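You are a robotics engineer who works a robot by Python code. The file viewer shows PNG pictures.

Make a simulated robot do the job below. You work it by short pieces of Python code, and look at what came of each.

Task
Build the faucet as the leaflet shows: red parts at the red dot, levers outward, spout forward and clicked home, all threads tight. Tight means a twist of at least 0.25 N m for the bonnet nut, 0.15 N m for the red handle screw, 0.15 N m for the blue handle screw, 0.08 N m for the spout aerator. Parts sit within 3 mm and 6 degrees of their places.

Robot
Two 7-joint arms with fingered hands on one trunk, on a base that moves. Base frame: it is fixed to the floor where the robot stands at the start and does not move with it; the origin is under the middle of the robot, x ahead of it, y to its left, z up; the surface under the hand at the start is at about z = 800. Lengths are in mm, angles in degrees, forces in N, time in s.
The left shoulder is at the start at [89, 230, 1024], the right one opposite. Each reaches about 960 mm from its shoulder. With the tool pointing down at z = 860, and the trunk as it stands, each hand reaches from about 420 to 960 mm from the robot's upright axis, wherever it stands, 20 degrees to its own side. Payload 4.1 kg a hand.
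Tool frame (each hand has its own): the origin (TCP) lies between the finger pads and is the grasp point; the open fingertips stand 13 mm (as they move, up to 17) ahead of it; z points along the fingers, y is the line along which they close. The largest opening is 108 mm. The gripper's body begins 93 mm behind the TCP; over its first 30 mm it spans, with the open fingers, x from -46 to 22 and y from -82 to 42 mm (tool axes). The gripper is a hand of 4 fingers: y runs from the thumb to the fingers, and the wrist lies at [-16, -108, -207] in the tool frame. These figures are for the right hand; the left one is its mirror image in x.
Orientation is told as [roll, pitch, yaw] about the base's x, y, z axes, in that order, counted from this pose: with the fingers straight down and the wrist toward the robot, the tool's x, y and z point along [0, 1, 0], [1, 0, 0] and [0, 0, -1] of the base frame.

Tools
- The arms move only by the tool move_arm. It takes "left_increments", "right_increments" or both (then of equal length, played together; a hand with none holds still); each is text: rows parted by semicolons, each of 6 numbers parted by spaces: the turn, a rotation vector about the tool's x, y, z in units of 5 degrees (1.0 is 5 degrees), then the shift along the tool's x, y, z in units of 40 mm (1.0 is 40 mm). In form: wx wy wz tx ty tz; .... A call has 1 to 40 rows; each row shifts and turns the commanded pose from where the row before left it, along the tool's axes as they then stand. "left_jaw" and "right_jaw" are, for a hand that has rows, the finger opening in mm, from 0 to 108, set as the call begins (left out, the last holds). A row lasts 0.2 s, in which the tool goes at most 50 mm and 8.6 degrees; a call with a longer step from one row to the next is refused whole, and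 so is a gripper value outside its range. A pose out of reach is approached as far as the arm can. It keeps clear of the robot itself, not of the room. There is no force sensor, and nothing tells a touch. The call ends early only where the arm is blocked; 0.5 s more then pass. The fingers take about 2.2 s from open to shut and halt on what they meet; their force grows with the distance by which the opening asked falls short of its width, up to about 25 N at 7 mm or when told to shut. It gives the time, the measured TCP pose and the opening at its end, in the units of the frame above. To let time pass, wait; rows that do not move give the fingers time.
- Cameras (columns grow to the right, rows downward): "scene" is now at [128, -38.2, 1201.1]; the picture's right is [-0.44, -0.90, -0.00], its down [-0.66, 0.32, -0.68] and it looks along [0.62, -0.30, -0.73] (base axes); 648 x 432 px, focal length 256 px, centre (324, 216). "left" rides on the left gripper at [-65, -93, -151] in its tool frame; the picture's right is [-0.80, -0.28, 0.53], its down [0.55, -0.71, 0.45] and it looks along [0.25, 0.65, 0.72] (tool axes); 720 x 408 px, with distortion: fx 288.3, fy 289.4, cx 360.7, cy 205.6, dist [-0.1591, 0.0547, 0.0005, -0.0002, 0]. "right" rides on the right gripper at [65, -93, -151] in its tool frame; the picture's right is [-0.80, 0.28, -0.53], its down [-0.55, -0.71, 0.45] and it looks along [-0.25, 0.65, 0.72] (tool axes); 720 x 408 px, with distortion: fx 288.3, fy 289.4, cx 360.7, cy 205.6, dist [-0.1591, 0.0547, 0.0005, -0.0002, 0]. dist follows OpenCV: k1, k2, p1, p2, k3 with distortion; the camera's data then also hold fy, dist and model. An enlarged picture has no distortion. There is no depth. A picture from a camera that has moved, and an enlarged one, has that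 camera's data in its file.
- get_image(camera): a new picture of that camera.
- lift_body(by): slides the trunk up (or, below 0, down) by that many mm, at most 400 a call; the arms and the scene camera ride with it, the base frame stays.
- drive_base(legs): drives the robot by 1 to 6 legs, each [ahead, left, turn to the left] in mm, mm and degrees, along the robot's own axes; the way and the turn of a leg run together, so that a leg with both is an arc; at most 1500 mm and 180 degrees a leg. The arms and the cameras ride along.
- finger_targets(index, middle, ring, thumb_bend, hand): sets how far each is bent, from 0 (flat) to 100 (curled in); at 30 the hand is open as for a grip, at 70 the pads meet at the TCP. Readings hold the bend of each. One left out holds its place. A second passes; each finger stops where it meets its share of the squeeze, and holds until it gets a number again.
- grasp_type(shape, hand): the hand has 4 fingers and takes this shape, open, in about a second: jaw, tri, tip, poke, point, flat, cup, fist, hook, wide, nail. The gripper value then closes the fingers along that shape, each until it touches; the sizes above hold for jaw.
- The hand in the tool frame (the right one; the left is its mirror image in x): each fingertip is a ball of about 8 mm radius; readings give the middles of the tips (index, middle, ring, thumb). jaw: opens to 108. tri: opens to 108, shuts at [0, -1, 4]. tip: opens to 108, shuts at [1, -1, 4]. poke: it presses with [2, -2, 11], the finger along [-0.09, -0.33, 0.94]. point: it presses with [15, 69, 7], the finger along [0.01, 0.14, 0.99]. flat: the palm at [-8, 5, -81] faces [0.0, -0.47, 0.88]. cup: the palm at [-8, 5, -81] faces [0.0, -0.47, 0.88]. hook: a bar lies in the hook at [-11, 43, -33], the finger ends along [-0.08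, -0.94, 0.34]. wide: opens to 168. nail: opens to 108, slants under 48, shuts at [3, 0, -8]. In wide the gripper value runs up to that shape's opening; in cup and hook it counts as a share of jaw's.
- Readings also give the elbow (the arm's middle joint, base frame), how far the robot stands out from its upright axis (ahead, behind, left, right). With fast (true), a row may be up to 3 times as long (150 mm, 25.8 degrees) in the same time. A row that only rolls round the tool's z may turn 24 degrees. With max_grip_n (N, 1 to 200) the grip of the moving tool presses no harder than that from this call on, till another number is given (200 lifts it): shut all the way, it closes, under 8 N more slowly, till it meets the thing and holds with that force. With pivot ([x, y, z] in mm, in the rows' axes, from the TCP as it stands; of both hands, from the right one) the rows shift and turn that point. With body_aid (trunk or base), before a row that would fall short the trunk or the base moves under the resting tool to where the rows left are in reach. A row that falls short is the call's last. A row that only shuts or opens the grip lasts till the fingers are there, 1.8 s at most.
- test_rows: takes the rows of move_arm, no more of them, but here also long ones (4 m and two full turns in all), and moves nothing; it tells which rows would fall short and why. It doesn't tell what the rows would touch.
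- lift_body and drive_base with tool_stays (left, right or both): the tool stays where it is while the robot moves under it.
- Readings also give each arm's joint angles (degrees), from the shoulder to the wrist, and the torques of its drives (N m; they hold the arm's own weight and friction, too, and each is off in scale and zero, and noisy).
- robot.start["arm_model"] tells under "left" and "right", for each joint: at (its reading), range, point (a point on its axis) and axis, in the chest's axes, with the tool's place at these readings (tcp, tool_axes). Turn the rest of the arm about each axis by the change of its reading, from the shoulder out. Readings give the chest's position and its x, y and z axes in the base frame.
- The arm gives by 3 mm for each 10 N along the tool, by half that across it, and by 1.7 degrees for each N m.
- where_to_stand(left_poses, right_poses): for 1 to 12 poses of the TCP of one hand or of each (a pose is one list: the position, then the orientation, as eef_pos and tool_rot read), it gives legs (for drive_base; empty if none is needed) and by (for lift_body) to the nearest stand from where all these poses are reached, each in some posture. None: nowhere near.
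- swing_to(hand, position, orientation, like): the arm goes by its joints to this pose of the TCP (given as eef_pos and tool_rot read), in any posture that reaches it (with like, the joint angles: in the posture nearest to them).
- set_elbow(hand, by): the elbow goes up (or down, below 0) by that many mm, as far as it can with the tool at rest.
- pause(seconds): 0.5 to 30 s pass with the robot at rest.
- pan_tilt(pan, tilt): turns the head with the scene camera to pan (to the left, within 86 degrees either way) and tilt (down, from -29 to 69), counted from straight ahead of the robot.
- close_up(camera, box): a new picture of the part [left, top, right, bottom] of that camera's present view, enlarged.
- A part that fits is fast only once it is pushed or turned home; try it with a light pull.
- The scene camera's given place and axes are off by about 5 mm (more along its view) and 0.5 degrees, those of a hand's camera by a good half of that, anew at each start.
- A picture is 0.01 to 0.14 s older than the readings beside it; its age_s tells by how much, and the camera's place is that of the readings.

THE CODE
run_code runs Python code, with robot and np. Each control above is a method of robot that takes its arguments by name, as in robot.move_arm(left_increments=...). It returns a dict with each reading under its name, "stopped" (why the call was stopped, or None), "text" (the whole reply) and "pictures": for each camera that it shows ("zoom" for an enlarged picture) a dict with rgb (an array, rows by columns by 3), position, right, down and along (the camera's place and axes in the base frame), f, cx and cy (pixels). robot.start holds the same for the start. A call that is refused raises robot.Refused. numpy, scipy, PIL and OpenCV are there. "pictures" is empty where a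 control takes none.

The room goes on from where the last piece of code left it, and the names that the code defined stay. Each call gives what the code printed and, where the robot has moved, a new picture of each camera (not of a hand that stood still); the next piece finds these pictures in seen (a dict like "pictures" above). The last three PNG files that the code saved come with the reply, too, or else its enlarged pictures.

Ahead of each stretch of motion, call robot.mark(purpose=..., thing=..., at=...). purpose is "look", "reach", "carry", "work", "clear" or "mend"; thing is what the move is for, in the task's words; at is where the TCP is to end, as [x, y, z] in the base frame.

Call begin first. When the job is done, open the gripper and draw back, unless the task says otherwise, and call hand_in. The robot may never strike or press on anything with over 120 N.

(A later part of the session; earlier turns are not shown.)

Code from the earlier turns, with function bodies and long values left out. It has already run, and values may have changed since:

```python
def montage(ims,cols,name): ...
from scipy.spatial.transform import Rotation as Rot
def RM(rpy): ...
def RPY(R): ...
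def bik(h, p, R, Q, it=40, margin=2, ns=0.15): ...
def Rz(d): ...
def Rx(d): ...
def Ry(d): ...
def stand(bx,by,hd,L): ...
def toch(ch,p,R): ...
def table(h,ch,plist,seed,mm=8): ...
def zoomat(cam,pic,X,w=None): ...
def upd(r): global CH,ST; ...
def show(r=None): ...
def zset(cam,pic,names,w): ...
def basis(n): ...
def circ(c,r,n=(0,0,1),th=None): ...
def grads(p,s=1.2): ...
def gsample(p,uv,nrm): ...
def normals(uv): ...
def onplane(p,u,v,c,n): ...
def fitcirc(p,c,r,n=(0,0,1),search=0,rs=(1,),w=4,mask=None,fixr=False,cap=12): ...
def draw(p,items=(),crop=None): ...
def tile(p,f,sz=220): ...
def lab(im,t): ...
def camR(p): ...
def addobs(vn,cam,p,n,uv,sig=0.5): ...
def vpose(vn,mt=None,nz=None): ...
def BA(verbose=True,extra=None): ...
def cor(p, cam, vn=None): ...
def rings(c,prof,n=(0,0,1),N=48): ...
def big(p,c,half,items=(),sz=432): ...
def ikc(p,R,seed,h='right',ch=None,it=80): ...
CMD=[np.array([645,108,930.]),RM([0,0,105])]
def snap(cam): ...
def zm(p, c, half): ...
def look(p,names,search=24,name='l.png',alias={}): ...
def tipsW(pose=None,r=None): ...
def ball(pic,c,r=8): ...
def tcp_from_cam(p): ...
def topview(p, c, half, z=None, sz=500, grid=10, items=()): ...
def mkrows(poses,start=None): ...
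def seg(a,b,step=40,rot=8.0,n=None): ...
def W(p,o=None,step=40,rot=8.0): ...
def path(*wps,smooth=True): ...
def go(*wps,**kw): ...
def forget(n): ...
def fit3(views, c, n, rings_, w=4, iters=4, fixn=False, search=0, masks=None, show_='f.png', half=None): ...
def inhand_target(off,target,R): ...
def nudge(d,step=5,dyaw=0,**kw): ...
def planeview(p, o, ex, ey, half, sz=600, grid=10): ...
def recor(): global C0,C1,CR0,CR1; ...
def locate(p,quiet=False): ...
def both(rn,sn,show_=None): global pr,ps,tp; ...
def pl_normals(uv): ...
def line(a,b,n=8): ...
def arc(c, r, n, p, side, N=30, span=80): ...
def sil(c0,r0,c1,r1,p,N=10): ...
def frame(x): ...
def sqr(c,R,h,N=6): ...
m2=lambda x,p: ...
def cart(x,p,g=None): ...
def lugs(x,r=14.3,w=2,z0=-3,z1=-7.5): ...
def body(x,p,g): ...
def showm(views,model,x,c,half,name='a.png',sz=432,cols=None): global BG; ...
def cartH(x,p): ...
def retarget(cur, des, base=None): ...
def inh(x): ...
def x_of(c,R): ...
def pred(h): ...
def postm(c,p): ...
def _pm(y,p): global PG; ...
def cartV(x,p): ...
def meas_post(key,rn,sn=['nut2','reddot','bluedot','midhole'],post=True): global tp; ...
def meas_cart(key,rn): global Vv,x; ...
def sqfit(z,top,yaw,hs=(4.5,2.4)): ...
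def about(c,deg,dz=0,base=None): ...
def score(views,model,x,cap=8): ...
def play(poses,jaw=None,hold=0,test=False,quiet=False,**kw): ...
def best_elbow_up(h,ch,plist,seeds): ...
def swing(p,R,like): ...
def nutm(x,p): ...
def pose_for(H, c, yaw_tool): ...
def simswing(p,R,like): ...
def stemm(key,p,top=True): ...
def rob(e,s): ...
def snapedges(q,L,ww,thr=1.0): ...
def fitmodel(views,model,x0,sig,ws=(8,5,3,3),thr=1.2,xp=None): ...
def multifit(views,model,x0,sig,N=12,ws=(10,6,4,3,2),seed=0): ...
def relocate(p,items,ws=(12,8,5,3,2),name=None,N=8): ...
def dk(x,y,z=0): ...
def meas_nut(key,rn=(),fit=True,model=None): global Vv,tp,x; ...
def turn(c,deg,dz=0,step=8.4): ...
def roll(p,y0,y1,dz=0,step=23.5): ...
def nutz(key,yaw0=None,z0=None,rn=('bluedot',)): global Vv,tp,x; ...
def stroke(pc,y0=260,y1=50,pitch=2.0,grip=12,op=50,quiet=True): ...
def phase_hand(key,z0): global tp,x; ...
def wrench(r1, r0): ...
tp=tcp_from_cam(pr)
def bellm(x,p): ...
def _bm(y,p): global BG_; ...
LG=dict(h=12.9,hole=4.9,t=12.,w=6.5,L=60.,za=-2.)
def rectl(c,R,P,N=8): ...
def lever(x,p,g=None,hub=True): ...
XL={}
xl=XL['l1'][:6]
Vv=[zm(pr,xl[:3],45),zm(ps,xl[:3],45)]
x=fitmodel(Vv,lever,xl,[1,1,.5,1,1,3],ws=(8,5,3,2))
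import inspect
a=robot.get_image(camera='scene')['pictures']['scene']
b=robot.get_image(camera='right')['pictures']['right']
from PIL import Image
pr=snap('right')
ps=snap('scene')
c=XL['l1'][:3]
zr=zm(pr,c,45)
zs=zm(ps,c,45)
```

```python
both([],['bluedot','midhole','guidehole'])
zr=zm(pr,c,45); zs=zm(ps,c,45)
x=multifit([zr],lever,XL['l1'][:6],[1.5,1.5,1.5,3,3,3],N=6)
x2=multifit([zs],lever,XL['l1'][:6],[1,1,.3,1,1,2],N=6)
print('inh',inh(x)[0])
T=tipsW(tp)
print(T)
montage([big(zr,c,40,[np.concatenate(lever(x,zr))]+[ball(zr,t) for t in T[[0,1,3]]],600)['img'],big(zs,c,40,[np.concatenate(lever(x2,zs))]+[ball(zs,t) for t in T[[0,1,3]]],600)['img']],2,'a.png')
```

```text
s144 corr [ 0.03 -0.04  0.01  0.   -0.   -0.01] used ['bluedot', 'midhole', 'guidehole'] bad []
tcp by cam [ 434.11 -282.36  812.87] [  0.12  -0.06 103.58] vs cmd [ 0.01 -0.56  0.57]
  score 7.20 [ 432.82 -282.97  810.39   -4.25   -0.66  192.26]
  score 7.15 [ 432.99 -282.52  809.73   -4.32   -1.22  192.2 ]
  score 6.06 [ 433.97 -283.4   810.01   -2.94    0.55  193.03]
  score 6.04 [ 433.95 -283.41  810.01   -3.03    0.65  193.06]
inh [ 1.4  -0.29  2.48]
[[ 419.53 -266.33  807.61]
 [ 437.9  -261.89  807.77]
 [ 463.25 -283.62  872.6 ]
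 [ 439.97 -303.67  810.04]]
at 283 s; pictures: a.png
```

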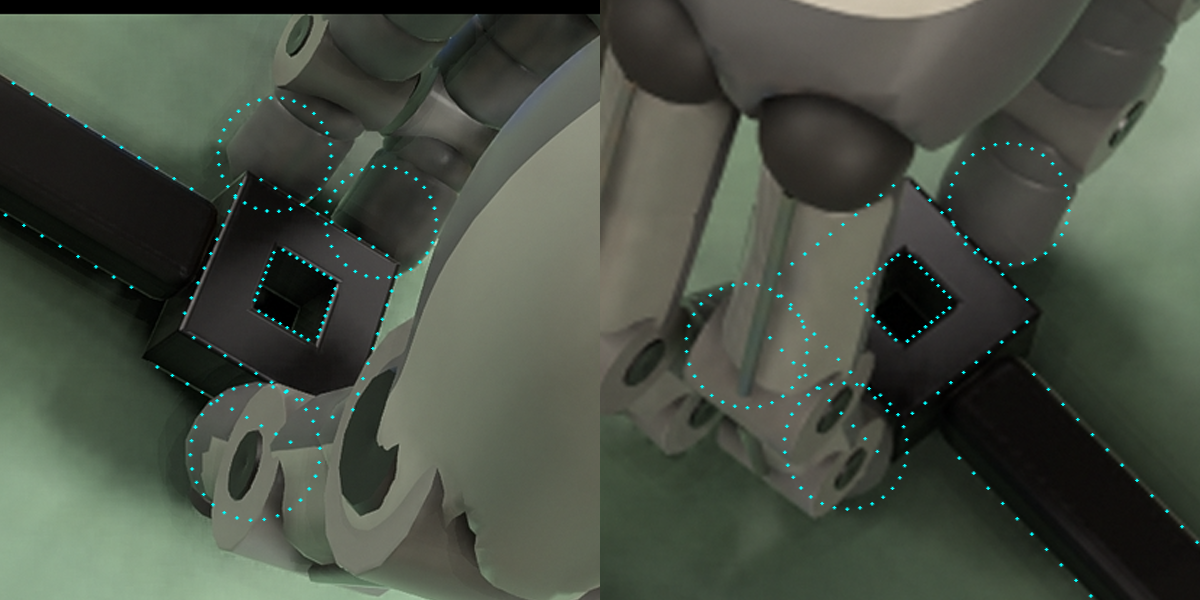

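```python
robot.mark(purpose='carry',thing='lever',at=[330.5,-485.2,903])
go(W(CMD[0]+[0,0,8],step=4),W(CMD[0]+[0,0,24],step=8))
both([],['bluedot','midhole','guidehole'])
c=tp[0]+[0,0,-3]
zr=zm(pr,c,45); zs=zm(ps,c,45)
x0=np.r_[XL['l1'][:6]]+[0,0,24,0,0,0]
x=multifit([zr],lever,x0,[1.5,1.5,1.5,3,3,3],N=6)
x2=multifit([zs],lever,x0,[1,1,1,3,3,2],N=6)
print('inh',inh(x)[0])
montage([big(zr,c,40,[np.concatenate(lever(x,zr))],600)['img'],big(zs,c,40,[np.concatenate(lever(x2,zs))],600)['img']],2,'a.png')
```

```text
t 284.0 pos [434.5, -282.6, 837.2] rot [0.0, 0.0, 103.5] open 21.5 stop None
  q [43.5, 74.1, -78.3, 99.1, -59.2, 48.3, 85.4] elbow [251.2, -576.8, 1200.4] chest [5.1, -2.4, 1264.9]
  tips [[9.3, 17.3, 3.5], [-9.1, 17.7, 3.9], [-26.6, -6.5, -69.5], [-1.0, -20.1, 3.1]] bend [63.0, 63.0, 100.0, 61.0] tq [12.23, 11.05, 8.27, 0.04, 1.43, 0.28, -0.04]
  cmd [ 434.1 -281.8  836.3] [  0.    0.  103.5] dev [ 0.4 -0.8  0.9]
   s146 corr [ 0.01  0.02  0.03  0.01 -0.    0.  ] used ['bluedot', 'midhole', 'guidehole'] bad []
tcp by cam [ 434.87 -281.77  836.84] [  0.12   0.08 103.64] vs cmd [0.77 0.03 0.54]
  score 7.01 [ 434.1  -281.62  832.84   -7.38   -2.03  191.67]
  score 7.01 [ 434.13 -281.51  832.71   -7.55   -2.03  191.59]
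  score 5.61 [ 433.79 -283.79  834.06   -8.36    0.59  193.85]
  score 5.61 [ 433.79 -283.81  834.     -8.05    0.7   193.71]
inh [0.7  0.33 3.99]
at 284 s; pictures: scene, right, a.png
```

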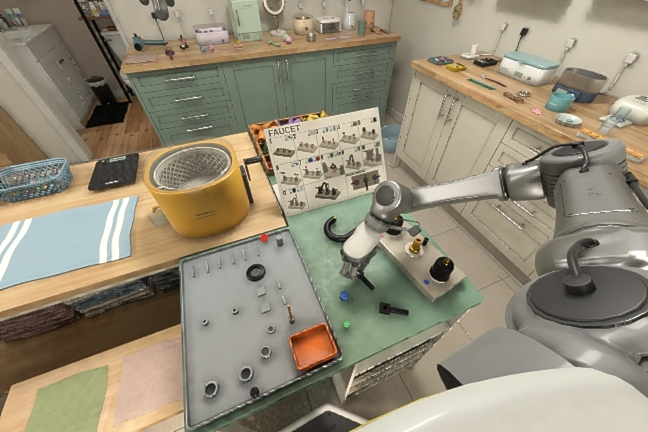

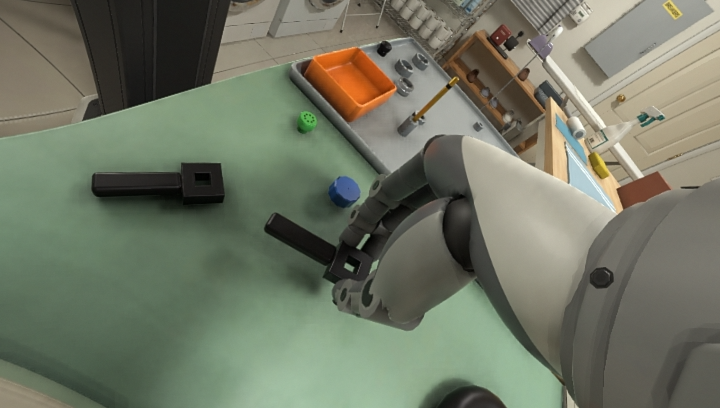

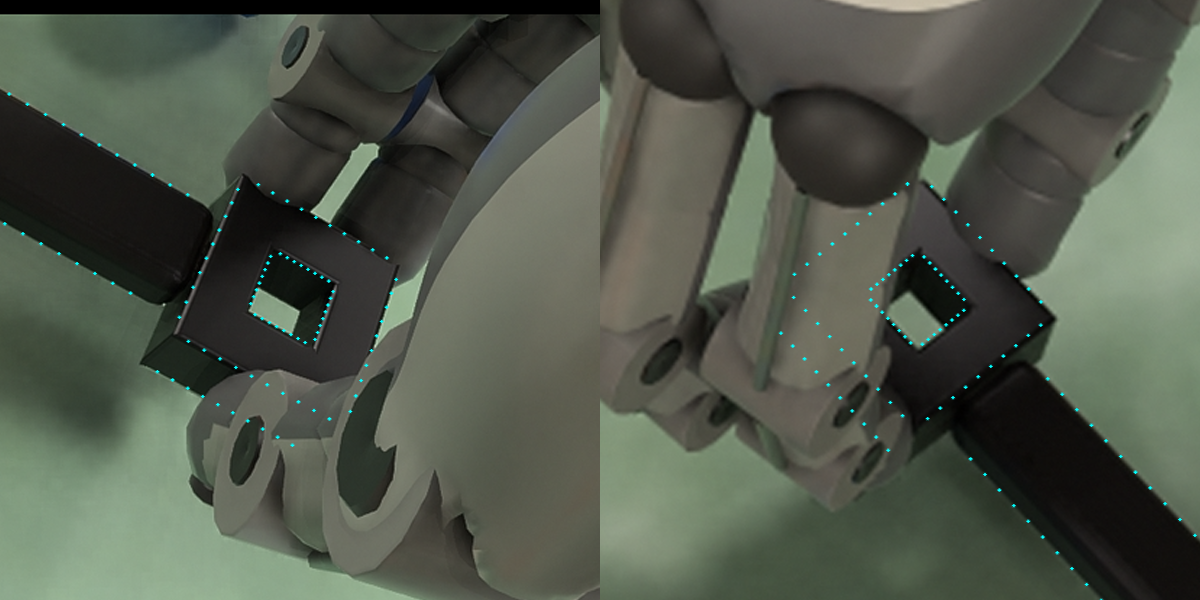

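```python
zr_old=zr; x_old=x
upd(robot.pause(seconds=1.0)); show()
both([],['bluedot','midhole','guidehole'])
zr=zm(pr,c,45); zs=zm(ps,c,45)
x=multifit([zr],lever,x_old,[1.,1.,1.,3,3,3],N=4)
x2=multifit([zs],lever,x2,[1,1,1,3,3,2],N=4)
print('inh',inh(x)[0])
montage([big(zr,c,40,[np.concatenate(lever(x,zr))],600)['img'],big(zs,c,40,[np.concatenate(lever(x2,zs))],600)['img']],2,'a.png')
```

```text
t 285.0 pos [434.2, -282.6, 837.0] rot [0.1, 0.0, 103.5] open 21.5 stop None
  q [43.4, 74.1, -78.3, 99.1, -59.2, 48.3, 85.4] elbow [251.2, -576.8, 1200.4] chest [5.0, -2.4, 1264.9]
  tips [[9.3, 17.3, 3.5], [-9.1, 17.7, 3.9], [-27.2, -4.3, -70.7], [-1.0, -20.1, 3.1]] bend [63.0, 63.0, 100.0, 61.0] tq [12.59, 11.48, 8.3, 0.32, 1.37, 0.19, 0.01]
   s148 corr [-0.01  0.04  0.03  0.    0.   -0.  ] used ['bluedot', 'midhole', 'guidehole'] bad []
tcp by cam [ 434.57 -281.73  836.64] [  0.15   0.05 103.65] vs cmd [0.47 0.07 0.34]
  score 7.02 [ 433.84 -281.42  832.47   -7.49   -2.    191.61]
  score 7.02 [ 433.84 -281.42  832.47   -7.49   -2.02  191.61]
  score 5.70 [ 433.61 -283.79  833.83   -9.55    0.69  194.37]
  score 5.69 [ 433.6  -283.79  833.83   -9.5     0.67  194.35]
inh [0.62 0.47 4.17]
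at 285 s; pictures: scene, a.png
```

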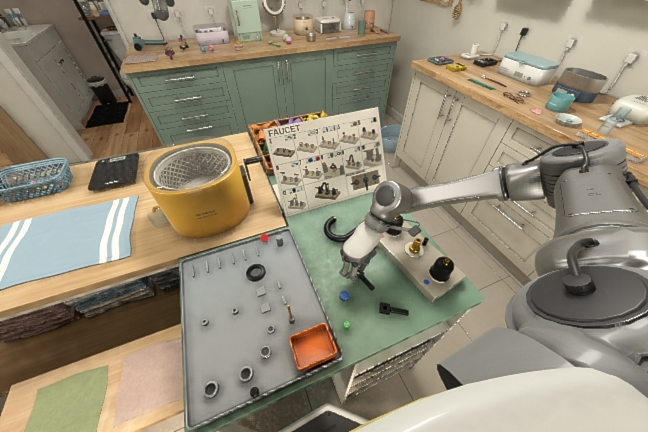

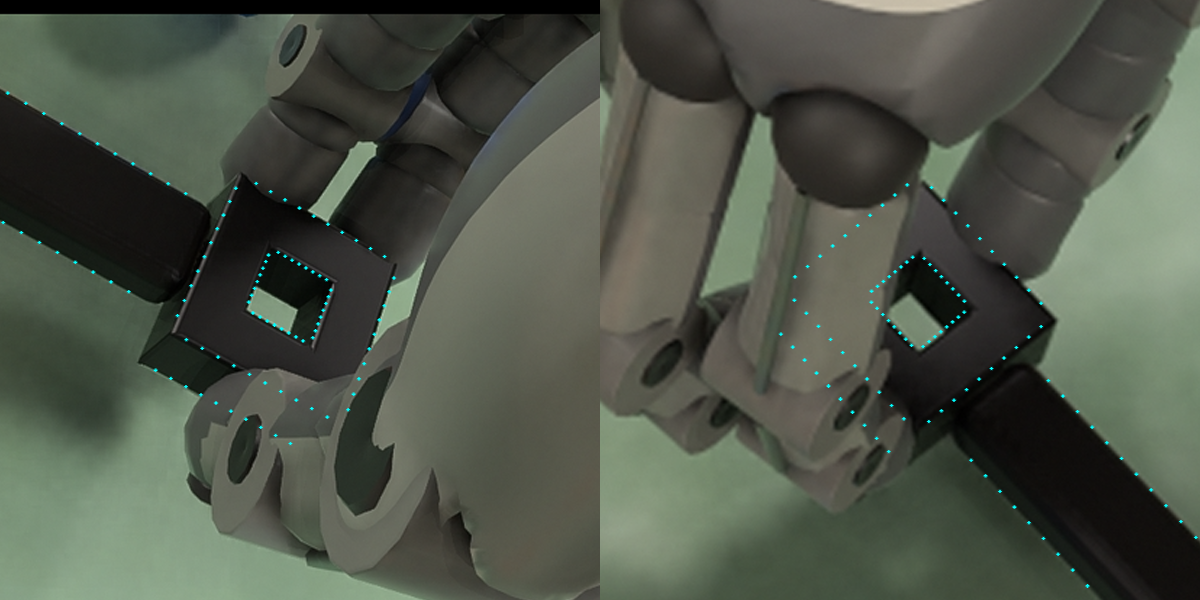

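```python
xe=np.array([433.8,-282.5,833.2,-6,-0.8,192.8]); cur=frame(xe)
des=frame([330.53,-485.22,920,0,0,185.7])
pT,RT=retarget(cur,des); print(pT,RPY(RT))
P=path(W(CMD[0]+[-5,-10,30],step=20),W([385,-375,925],step=35),W(pT+[4,8,10],RT,step=35),W(pT,RT,step=8))
# spread the turn over the way
R_a=CMD[1]; n=len(P); rv=Rot.from_matrix(R_a.T@RT).as_rotvec()
P=[(p,R_a@Rot.from_rotvec(rv*min(1,(k+1)/(n-2))).as_matrix()) for k,(p,_) in enumerate(P)]
play(P)
both(['bluedot','midhole','guidehole'],['bluedot','midhole','guidehole','reddot'])
c=np.array([330.53,-485.22,912])
zr=zm(pr,c+[-15,0,0],60); zs=zm(ps,c+[-15,0,0],60)
x=multifit([zr,zs],lever,[330.53,-485.22,920,0,0,185.7],[1.5,1.5,1.5,3,3,3],N=6)
showm([zr,zs],lever,x,c+[-15,0,0],55,sz=700)
```

```text
[ 331.24 -484.56  923.04] [ 6.02 -0.62 96.37]
t 288.6 pos [330.6, -483.2, 924.2] rot [6.1, -0.7, 96.7] open 20.3 stop None
  q [29.5, 103.1, -74.9, 100.1, -37.3, 60.8, 59.8] elbow [114.7, -614.9, 1334.5] chest [3.7, -3.6, 1264.8]
  tips [[10.4, 17.3, 3.8], [-10.0, 17.2, 4.2], [-27.2, -4.3, -70.7], [-1.0, -20.1, 3.1]] bend [63.0, 63.0, 100.0, 61.0] tq [6.13, 17.22, 7.14, -2.21, 1.22, 0.7, -0.01]
  cmd [ 331.24 -484.56  923.04] [ 6.02 -0.62 96.37] dev [-0.64  1.36  1.16]
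   r149 corr [ 0.47 -0.05  0.55 -0.01  0.01 -0.04] used ['midhole', 'guidehole'] bad []
   s150 corr [ 0.01  0.02 -0.    0.01  0.    0.  ] used ['bluedot', 'midhole', 'guidehole', 'reddot'] bad []
tcp by cam [ 331.18 -485.28  923.98] [ 6.11 -0.72 96.66] vs cmd [-0.06 -0.72  0.94]
  score 5.89 [ 329.83 -485.84  921.05    2.      0.44  186.01]
  score 5.81 [ 329.76 -485.91  921.14    1.9     0.15  185.95]
at 289 s; pictures: scene, right, a.png
```

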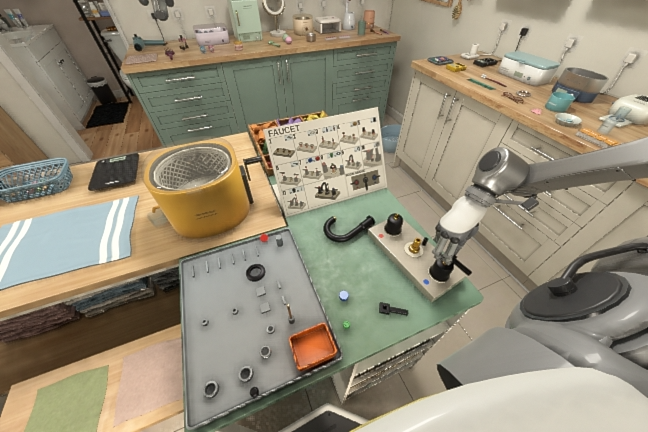

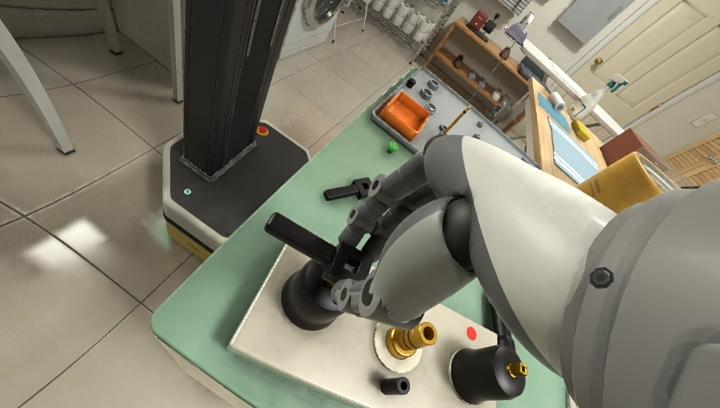

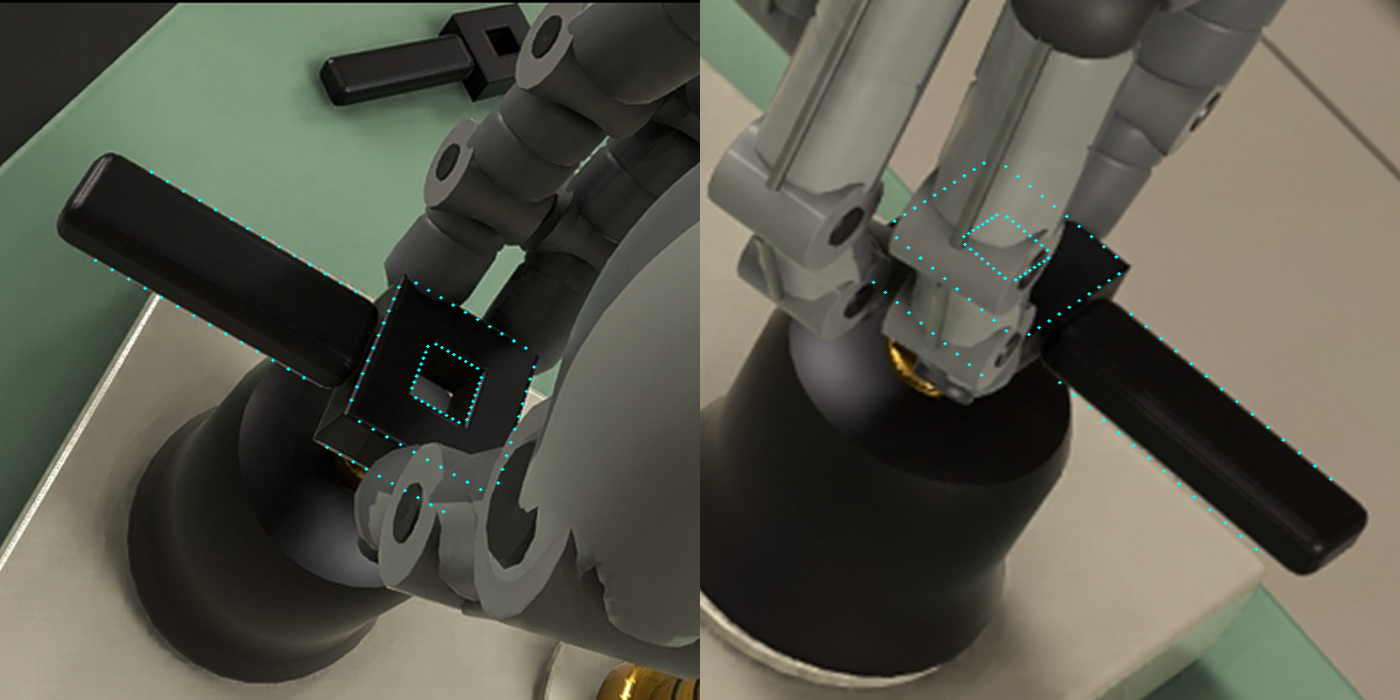

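```python
def gam(p,g=.55):
    q=dict(p); q.pop('_g',None); q['rgb']=(255*(p['rgb']/255.)**g).astype(np.uint8); return q
zr2=gam(zm(pr,x[:3]+[0,0,-6],28)); zs2=gam(zm(ps,x[:3]+[-6,0,-6],28))
def lev2(x,p):
    c,R=frame(x); L=lever(x,p)
    for sx,sy in ((1,1),(1,-1)): L+=rectl(c,R,[(sx*12.85,sy*12.85,0),(sx*12.85,sy*12.85,-12)],6)
    return L
xx=multifit([zr2,zs2,gam(zr),gam(zs)],lev2,x,[.6,.6,.6,2,2,2],N=6)
showm([zr2,zs2],lev2,xx,x[:3]+[0,0,-6],26,sz=750)
c_,R_=frame(xx); print('bottom',c_-12*R_[:,2], inh(xx)[0])
```

```text
score 5.26 [ 329.75 -485.93  921.25    1.81   -0.22  185.79]
  score 5.24 [ 329.76 -485.96  921.22    1.86   -0.06  185.73]
bottom [ 329.37 -485.88  909.26] [ 1.19 -0.52  2.86]
at 289 s; pictures: a.png
```

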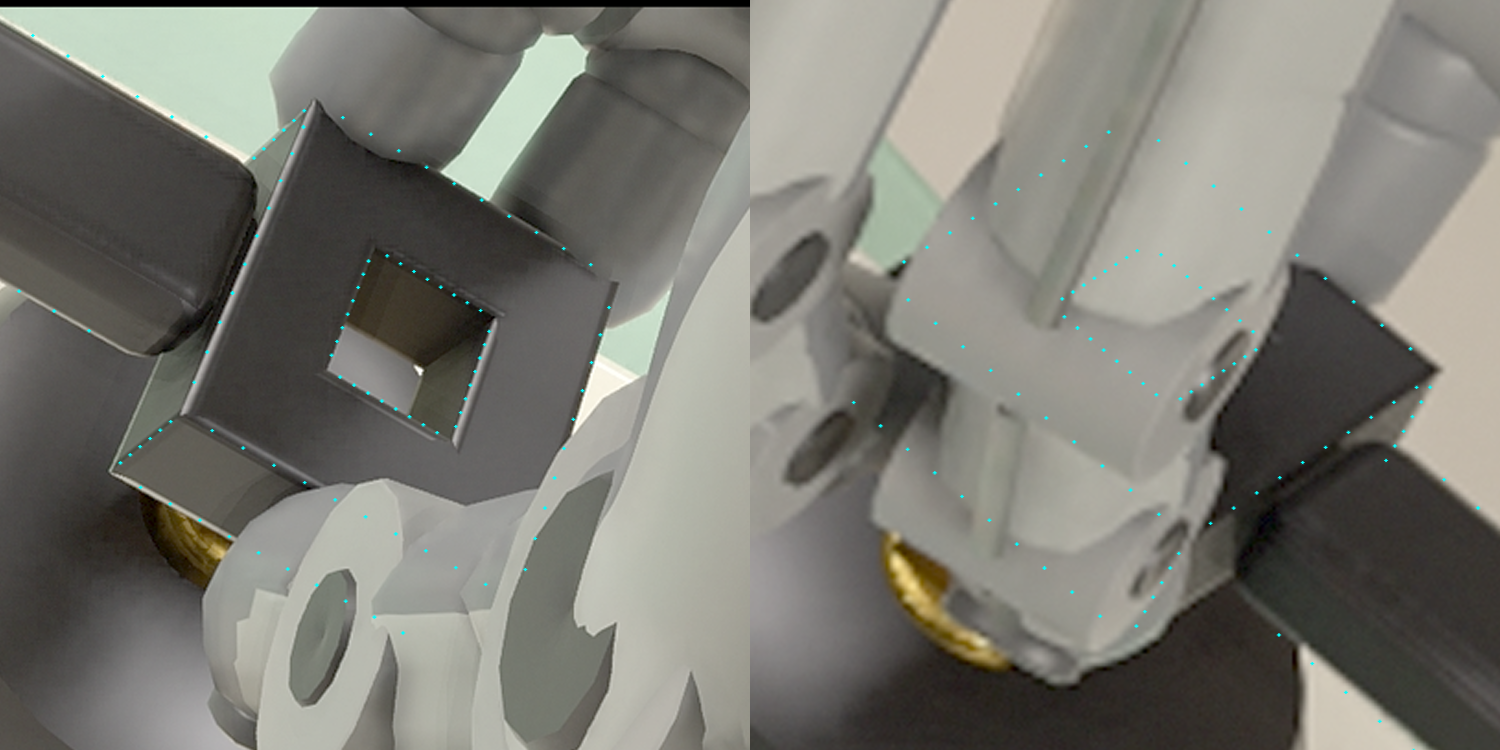

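```python
cur=frame(xx)
a=retarget(cur,frame([330.53,-485.22,916.5,0,0,185.7])); b=retarget(cur,frame([330.53,-485.22,909.5,0,0,185.7]))
go(W(a[0],a[1],step=3),W(b[0],b[1],step=2.5))
H=inh(xx)
both(['bluedot','midhole','guidehole'],['bluedot','midhole','guidehole','reddot'])
x0=pred(H); print('pred',x0)
zr=gam(zm(pr,x0[:3]+[-15,0,-5],55)); zs=gam(zm(ps,x0[:3]+[-15,0,-5],55))
x=multifit([zr,zs],lev2,x0,[1,1,1.5,3,3,2],N=6); print(inh(x)[0])
showm([zr,zs],lev2,x,x0[:3]+[-15,0,-5],45,sz=700)
```

```text
t 290.1 pos [332.1, -484.6, 911.8] rot [4.4, -0.4, 96.3] open 20.9 stop None
  q [28.3, 102.6, -75.1, 100.4, -36.7, 57.9, 57.9] elbow [116.7, -615.8, 1332.1] chest [3.7, -3.5, 1264.8]
  tips [[10.4, 17.3, 3.8], [-10.0, 17.2, 4.2], [-27.2, -4.3, -70.7], [-1.0, -20.1, 3.1]] bend [63.0, 63.0, 100.0, 61.0] tq [6.47, 17.73, 7.04, -2.46, 1.06, 0.54, 0.0]
  cmd [ 331.96 -483.84  911.33] [ 4.25 -0.2  96.29] dev [ 0.14 -0.76  0.47]
   r151 corr [-0.59  0.22 -0.23  0.01 -0.02 -0.01] used ['midhole', 'guidehole'] bad []
   s152 corr [ 0.01  0.02 -0.    0.01  0.    0.  ] used ['bluedot', 'midhole', 'guidehole', 'reddot'] bad []
tcp by cam [ 332.64 -484.84  912.03] [ 4.42 -0.32 96.42] vs cmd [ 0.68 -1.    0.7 ]
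pred [ 331.3  -485.5   909.27    0.08   -0.02 -174.46]
  score 5.68 [ 331.23 -485.51  909.44    0.17    1.28 -174.29]
  score 5.68 [ 331.25 -485.47  909.39    0.21    1.41 -174.26]
[ 1.28 -0.52  2.69]
at 290 s; pictures: scene, right, a.png
```

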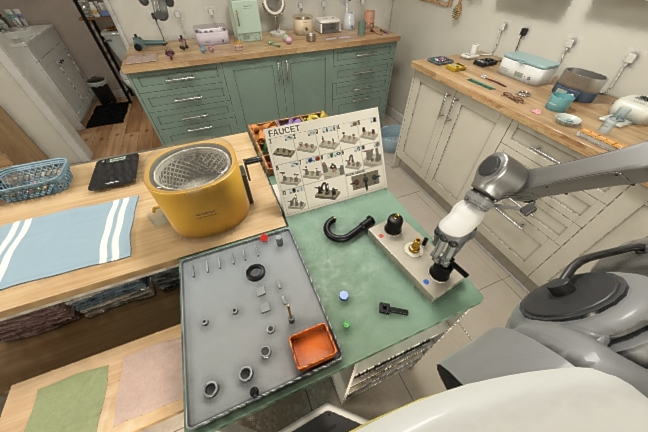

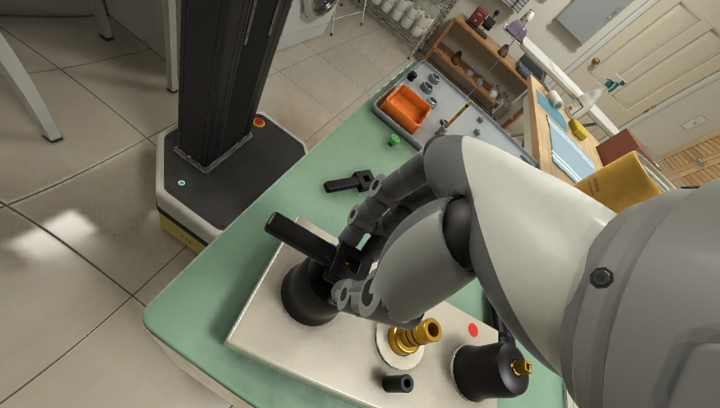

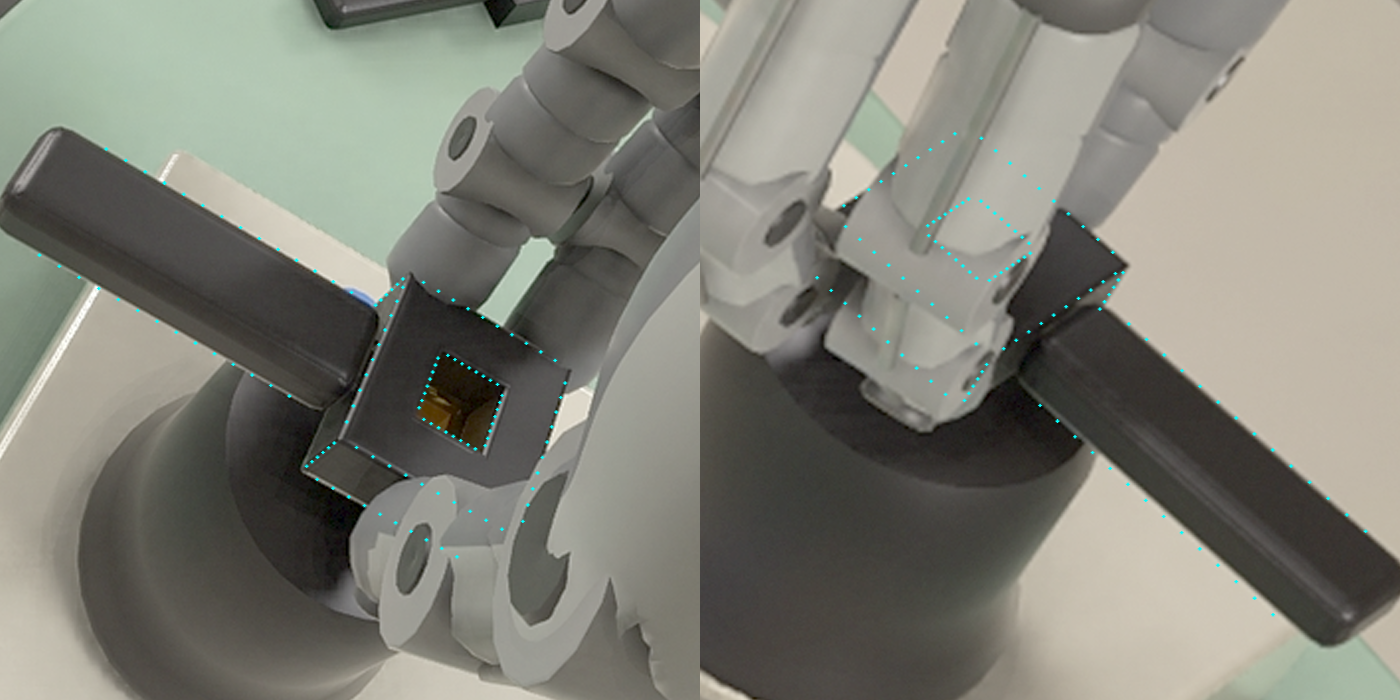

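```python
nudge([-0.3,0.1,-8.6],step=3)
both(['bluedot','midhole','guidehole'],['bluedot','midhole','guidehole','reddot'])
x0=pred(H); print('pred',x0)
zr=gam(zm(pr,x0[:3]+[-15,0,-5],55)); zs=gam(zm(ps,x0[:3]+[-15,0,-5],55))
x=multifit([zr,zs],lev2,x0,[1,1,1.5,3,3,2],N=6); print(inh(x)[0])
showm([zr,zs],lev2,x,x0[:3]+[-15,0,-5],45,sz=700)
```

```text
t 291.2 pos [331.7, -484.0, 903.6] rot [4.4, -0.3, 96.4] open 20.9 stop None
  q [27.9, 101.8, -75.3, 99.9, -36.8, 57.3, 57.4] elbow [117.5, -616.7, 1327.9] chest [3.6, -3.3, 1264.9]
  tips [[10.0, 17.1, 4.3], [-10.0, 17.2, 4.2], [-27.2, -4.3, -70.7], [-1.0, -20.1, 3.1]] bend [63.0, 63.0, 100.0, 61.0] tq [4.73, 16.78, 5.69, -2.59, 0.73, 0.52, -0.01]
  cmd [ 331.66 -483.74  902.73] [ 4.25 -0.2  96.29] dev [ 0.04 -0.26  0.87]
   r153 corr [ 0.51 -0.94 -0.56 -0.03 -0.    0.02] used ['midhole', 'guidehole'] bad []
   s154 corr [ 0.01 -0.01 -0.03  0.01  0.    0.01] used ['bluedot', 'midhole', 'guidehole', 'reddot'] bad []
tcp by cam [ 332.16 -484.61  904.57] [ 4.35 -0.26 96.48] vs cmd [ 0.49 -0.87  1.84]
pred [ 330.82 -485.27  901.8     0.      0.04 -174.4 ]
  score 5.74 [ 330.87 -485.24  901.57   -0.81    1.91 -174.14]
  score 5.72 [ 330.88 -485.24  901.57   -0.81    1.93 -174.17]
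[ 1.12 -0.49  3.09]
at 291 s; pictures: scene, right, a.png
```

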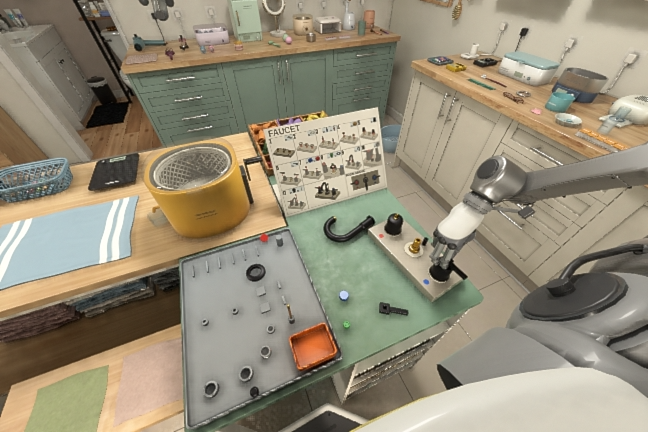

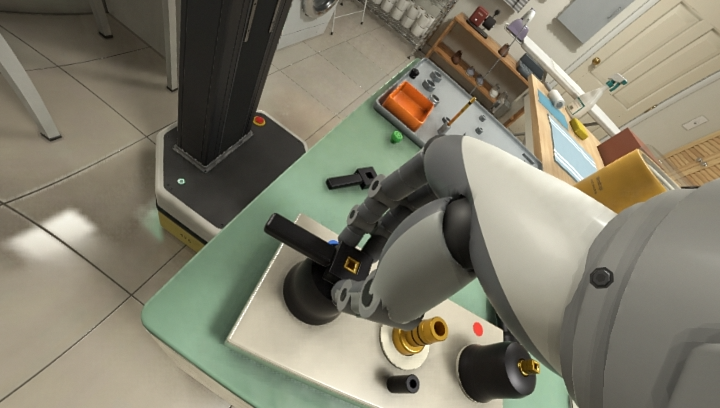

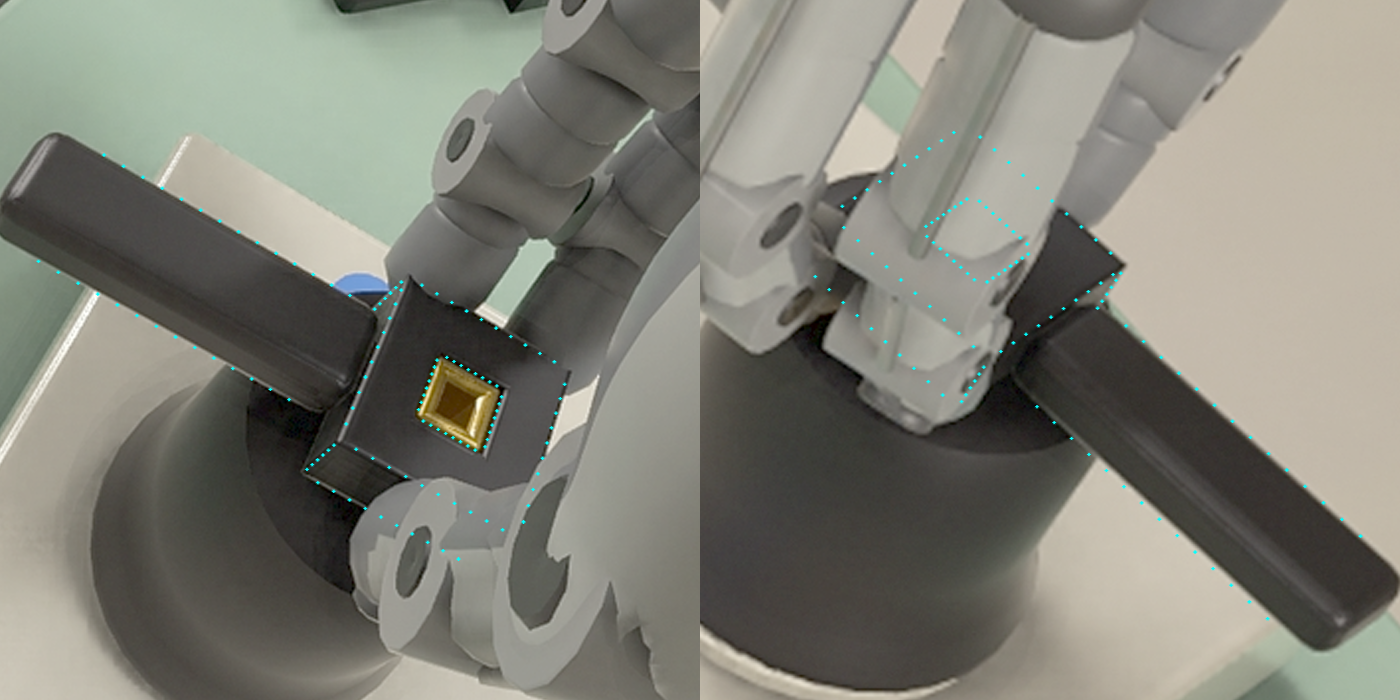

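```python
XB=x.copy()
c2=XL['l2'][:3]
z1=zm(pr,c2+[-10,-12,0],55); z2=zm(ps,c2+[-10,-12,0],55)
xl2=multifit([z1,z2],lever,XL['l2'][:6],[1,1,.5,1,1,2],N=4)
showm([z1,z2],lever,xl2,c2+[-10,-12,0],50,sz=500)
q=ST['right_joint angles']
for p,y in [([326,-400,930],120),([321.4,-301.9,835],143.3),([321.4,-301.9,812],143.3),([380,-350,920],190),([450,-420,935],235),([519.6,-466.4,925],275.7),([519.6,-466.4,903],275.7)]:
    q,ok,mg,E=ikc(np.array(p,float),RM([0,0,y]),q); print(p,y,q.round(0),ok,round(mg),E.round(0))
```

```text
score 7.59 [ 321.12 -302.    810.55   -2.25   -1.26  233.56]
  score 7.59 [ 321.12 -302.    810.55   -2.24   -1.28  233.57]
[326, -400, 930] 120 [ 30.  97. -66. 110. -53.  64.  61.] True 34 [ 140. -618. 1307.]
[321.4, -301.9, 835] 143.3 [ 39.  75. -75. 108. -73.  68.  65.] True 36 [ 234. -585. 1194.]
[321.4, -301.9, 812] 143.3 [ 38.  73. -77. 105. -74.  66.  64.] True 39 [ 237. -580. 1181.]
[380, -350, 920] 190 [ 70.  74. -97. 106. -74.  88.  31.] True 27 [ 313. -550. 1288.]
[450, -420, 935] 235 [  82.   73. -106.  104.  -94.   93.   -9.] True 22 [ 327. -535. 1330.]
[519.6, -466.4, 925] 275.7 [  77.   77.  -99.  104. -118.   84.  -46.] True 31 [ 302. -555. 1323.]
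[519.6, -466.4, 903] 275.7 [  74.   76.  -98.  102. -119.   83.  -45.] True 32 [ 308. -552. 1309.]
at 291 s; pictures: a.png
```

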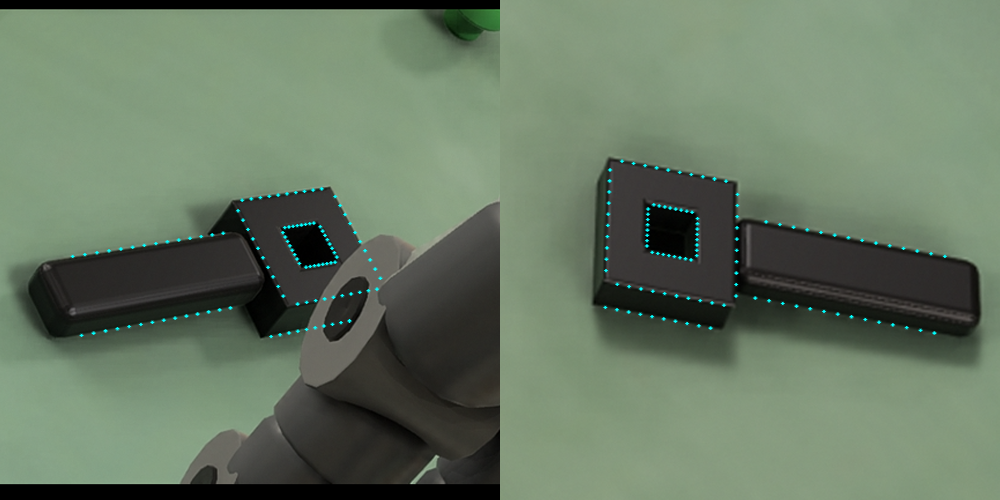

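```python
robot.mark(purpose='clear',thing='lever',at=[331.5,-483,930])
p0=CMD[0].copy()
play([tuple(CMD)]+path(W(p0+[0,0,10],step=10),W(p0+[0,4,28],100,step=18)),jaw=38,quiet=True)
robot.mark(purpose='reach',thing='lever',at=[321.3,-301.2,812])
go(W([326,-400,925],120,step=40),W([322,-320,870],140,step=40),W([321.3,-301.2,830],143.5,step=20))
both(['bluedot','midhole','guidehole','reddot'],['bluedot','midhole','guidehole','reddot'])
z1=zm(pr,c2+[-10,-12,0],55); z2=zm(ps,c2+[-10,-12,0],55)
xa=multifit([z1],lever,xl2,[1,1,1,1,1,2],N=4); print(inh(xa)[0])
zb=gam(zm(ps,XB[:3]+[-20,0,-5],55))
xb=multifit([zb],lev2,XB,[.6,.6,.6,2,2,2],N=4)
montage([big(z1,c2,50,[np.concatenate(lever(xa,z1))],500)['img'],big(z2,c2,50,[],500)['img'],big(zb,XB[:3]+[-20,0,-5],50,[np.concatenate(lev2(xb,zb))],500)['img']],3,'a.png')
```

```text
t 295.7 pos [321.5, -302.8, 829.9] rot [0.2, -0.2, 143.7] open 37.8 stop None
  q [41.1, 75.2, -79.1, 108.3, -72.1, 66.2, 64.5] elbow [239.6, -581.1, 1203.8] chest [5.5, -2.0, 1264.1]
  tips [[9.6, 27.2, 5.0], [-10.3, 27.0, 4.6], [-27.2, -7.9, -60.1], [-1.9, -28.4, 3.3]] bend [55.0, 56.0, 95.0, 56.0] tq [10.24, 11.76, 7.04, 1.15, 1.37, 0.41, -0.02]
  cmd [ 321.3 -301.2  830. ] [  0.    0.  143.5] dev [ 0.2 -1.6 -0.1]
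   r155 corr [ 0.51 -0.44 -0.04 -0.01 -0.01 -0.01] used ['bluedot'] bad []
   s156 corr [ 0.02  0.01  0.    0.   -0.   -0.  ] used ['bluedot'] bad []
tcp by cam [ 322.62 -302.34  829.88] [  0.39  -0.16 143.63] vs cmd [ 1.32 -1.14 -0.12]
  score 7.51 [ 321.58 -302.19  810.59   -2.17   -1.78  233.56]
  score 7.51 [ 321.58 -302.19  810.6    -2.18   -1.81  233.57]
[ 0.36  0.87 19.29]
  score 7.57 [ 330.27 -485.99  901.97   -6.34   -0.22 -173.97]
  score 7.55 [ 330.29 -486.    901.96   -6.31   -0.16 -174.08]
at 296 s; pictures: scene, right, a.png
```

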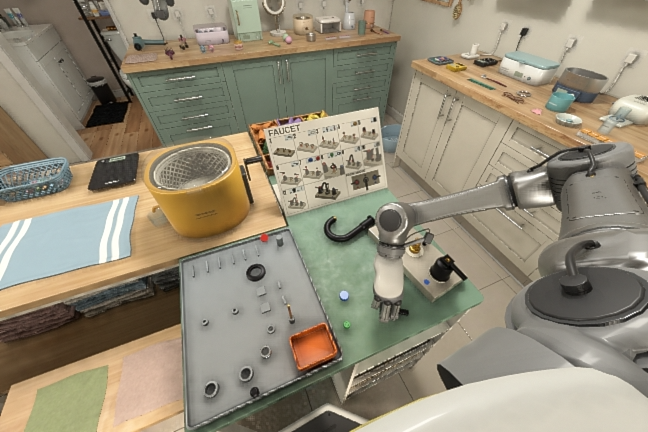

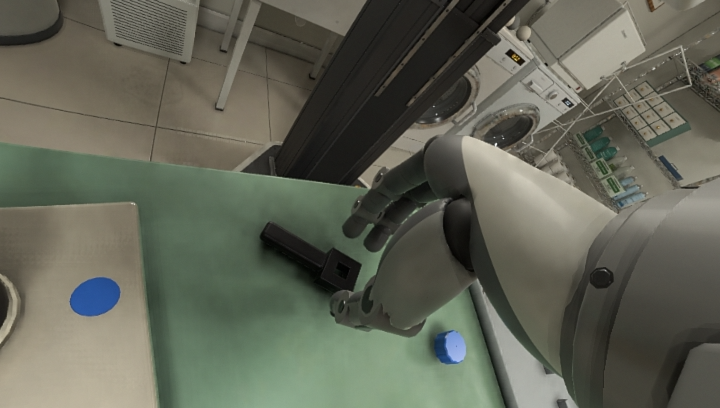

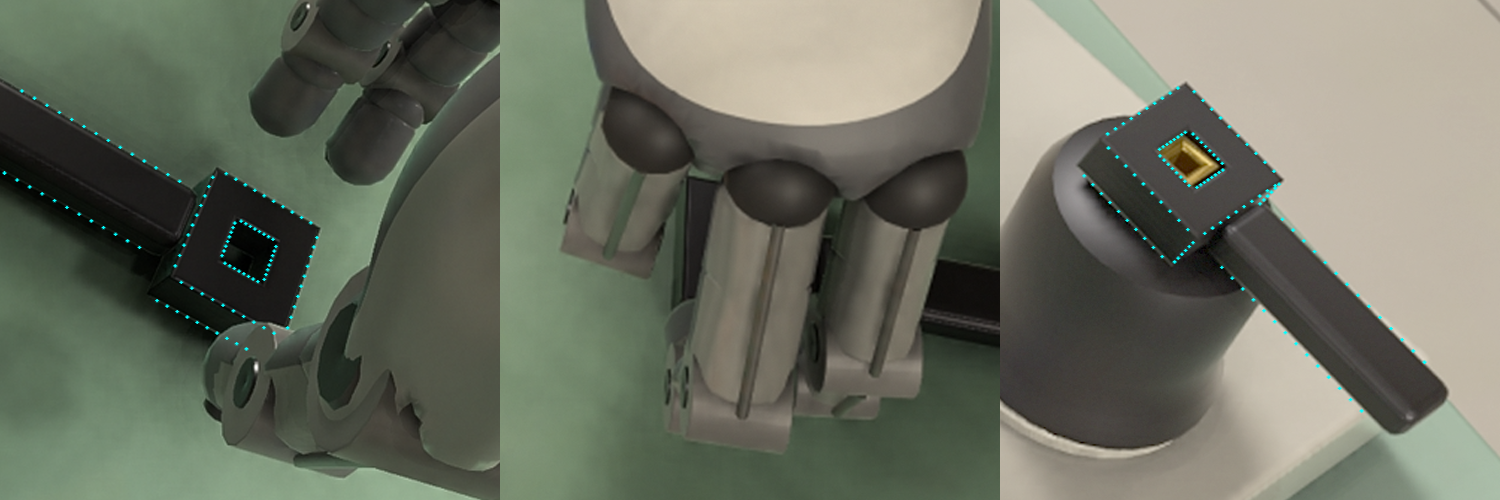

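```python
go(W(CMD[0]+[-0.8,0.7,-17.6],143.5,step=8),quiet=True)
r=play([],jaw=0,hold=1,max_grip_n=11)
robot.mark(purpose='carry',thing='lever',at=[519.6,-466.4,903])
go(W(CMD[0]+[0,0,8],step=4),W(CMD[0]+[0,0,24],step=8))
both(['bluedot'],['bluedot'])
x0=xl2+[0,0,23.5,0,0,0]
z1=gam(zm(pr,x0[:3]+[-10,-12,0],55))
xa=multifit([z1],lev2,x0,[1,1,1,3,3,2],N=6); print(inh(xa)[0])
showm([z1],lev2,xa,x0[:3]+[-10,-12,0],50,sz=700)
```

```text
t 298.5 pos [319.5, -300.1, 813.5] rot [0.2, -0.2, 143.7] open 20.2 stop None
  q [40.0, 73.7, -79.6, 106.6, -73.0, 65.2, 63.9] elbow [238.5, -579.2, 1187.2] chest [5.0, -2.9, 1263.7]
  tips [[10.3, 15.6, 4.7], [-9.3, 17.5, 3.8], [-26.6, -7.0, -66.1], [-1.0, -21.2, 2.5]] bend [64.0, 64.0, 99.0, 60.0] tq [10.86, 10.62, 6.64, 0.77, 1.27, 0.41, 0.01]
  cmd [ 320.5 -300.5  812.4] [  0.    0.  143.5] dev [-1.   0.4  1.1]
t 299.8 pos [320.4, -300.9, 838.5] rot [0.1, -0.1, 143.7] open 20.4 stop None
  q [41.2, 75.9, -78.6, 109.5, -72.0, 66.3, 65.3] elbow [235.8, -585.3, 1204.6] chest [4.9, -2.9, 1263.7]
  tips [[10.3, 15.6, 4.7], [-9.3, 17.5, 3.8], [-27.4, -4.6, -70.5], [-1.0, -21.2, 2.5]] bend [64.0, 64.0, 100.0, 60.0] tq [10.72, 10.73, 7.15, 0.68, 1.53, 0.57, -0.03]
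  cmd [ 320.5 -300.5  836.4] [  0.    0.  143.5] dev [-0.1 -0.4  2.1]
   r157 corr [ 0.38 -0.89  0.07 -0.01 -0.02 -0.  ] used ['bluedot'] bad []
   s158 corr [ 0.01 -0.03  0.02  0.01  0.   -0.  ] used ['bluedot'] bad []
tcp by cam [ 320.38 -301.28  838.  ] [  0.11  -0.09 143.62] vs cmd [-0.12 -0.78  1.6 ]
  score 6.61 [ 321.13 -302.25  833.78   -3.23   -5.93  235.73]
  score 6.61 [ 321.14 -302.31  833.87   -3.23   -5.82  235.76]
[ 0.33 -1.18  4.22]
at 300 s; pictures: scene, right, a.png
```

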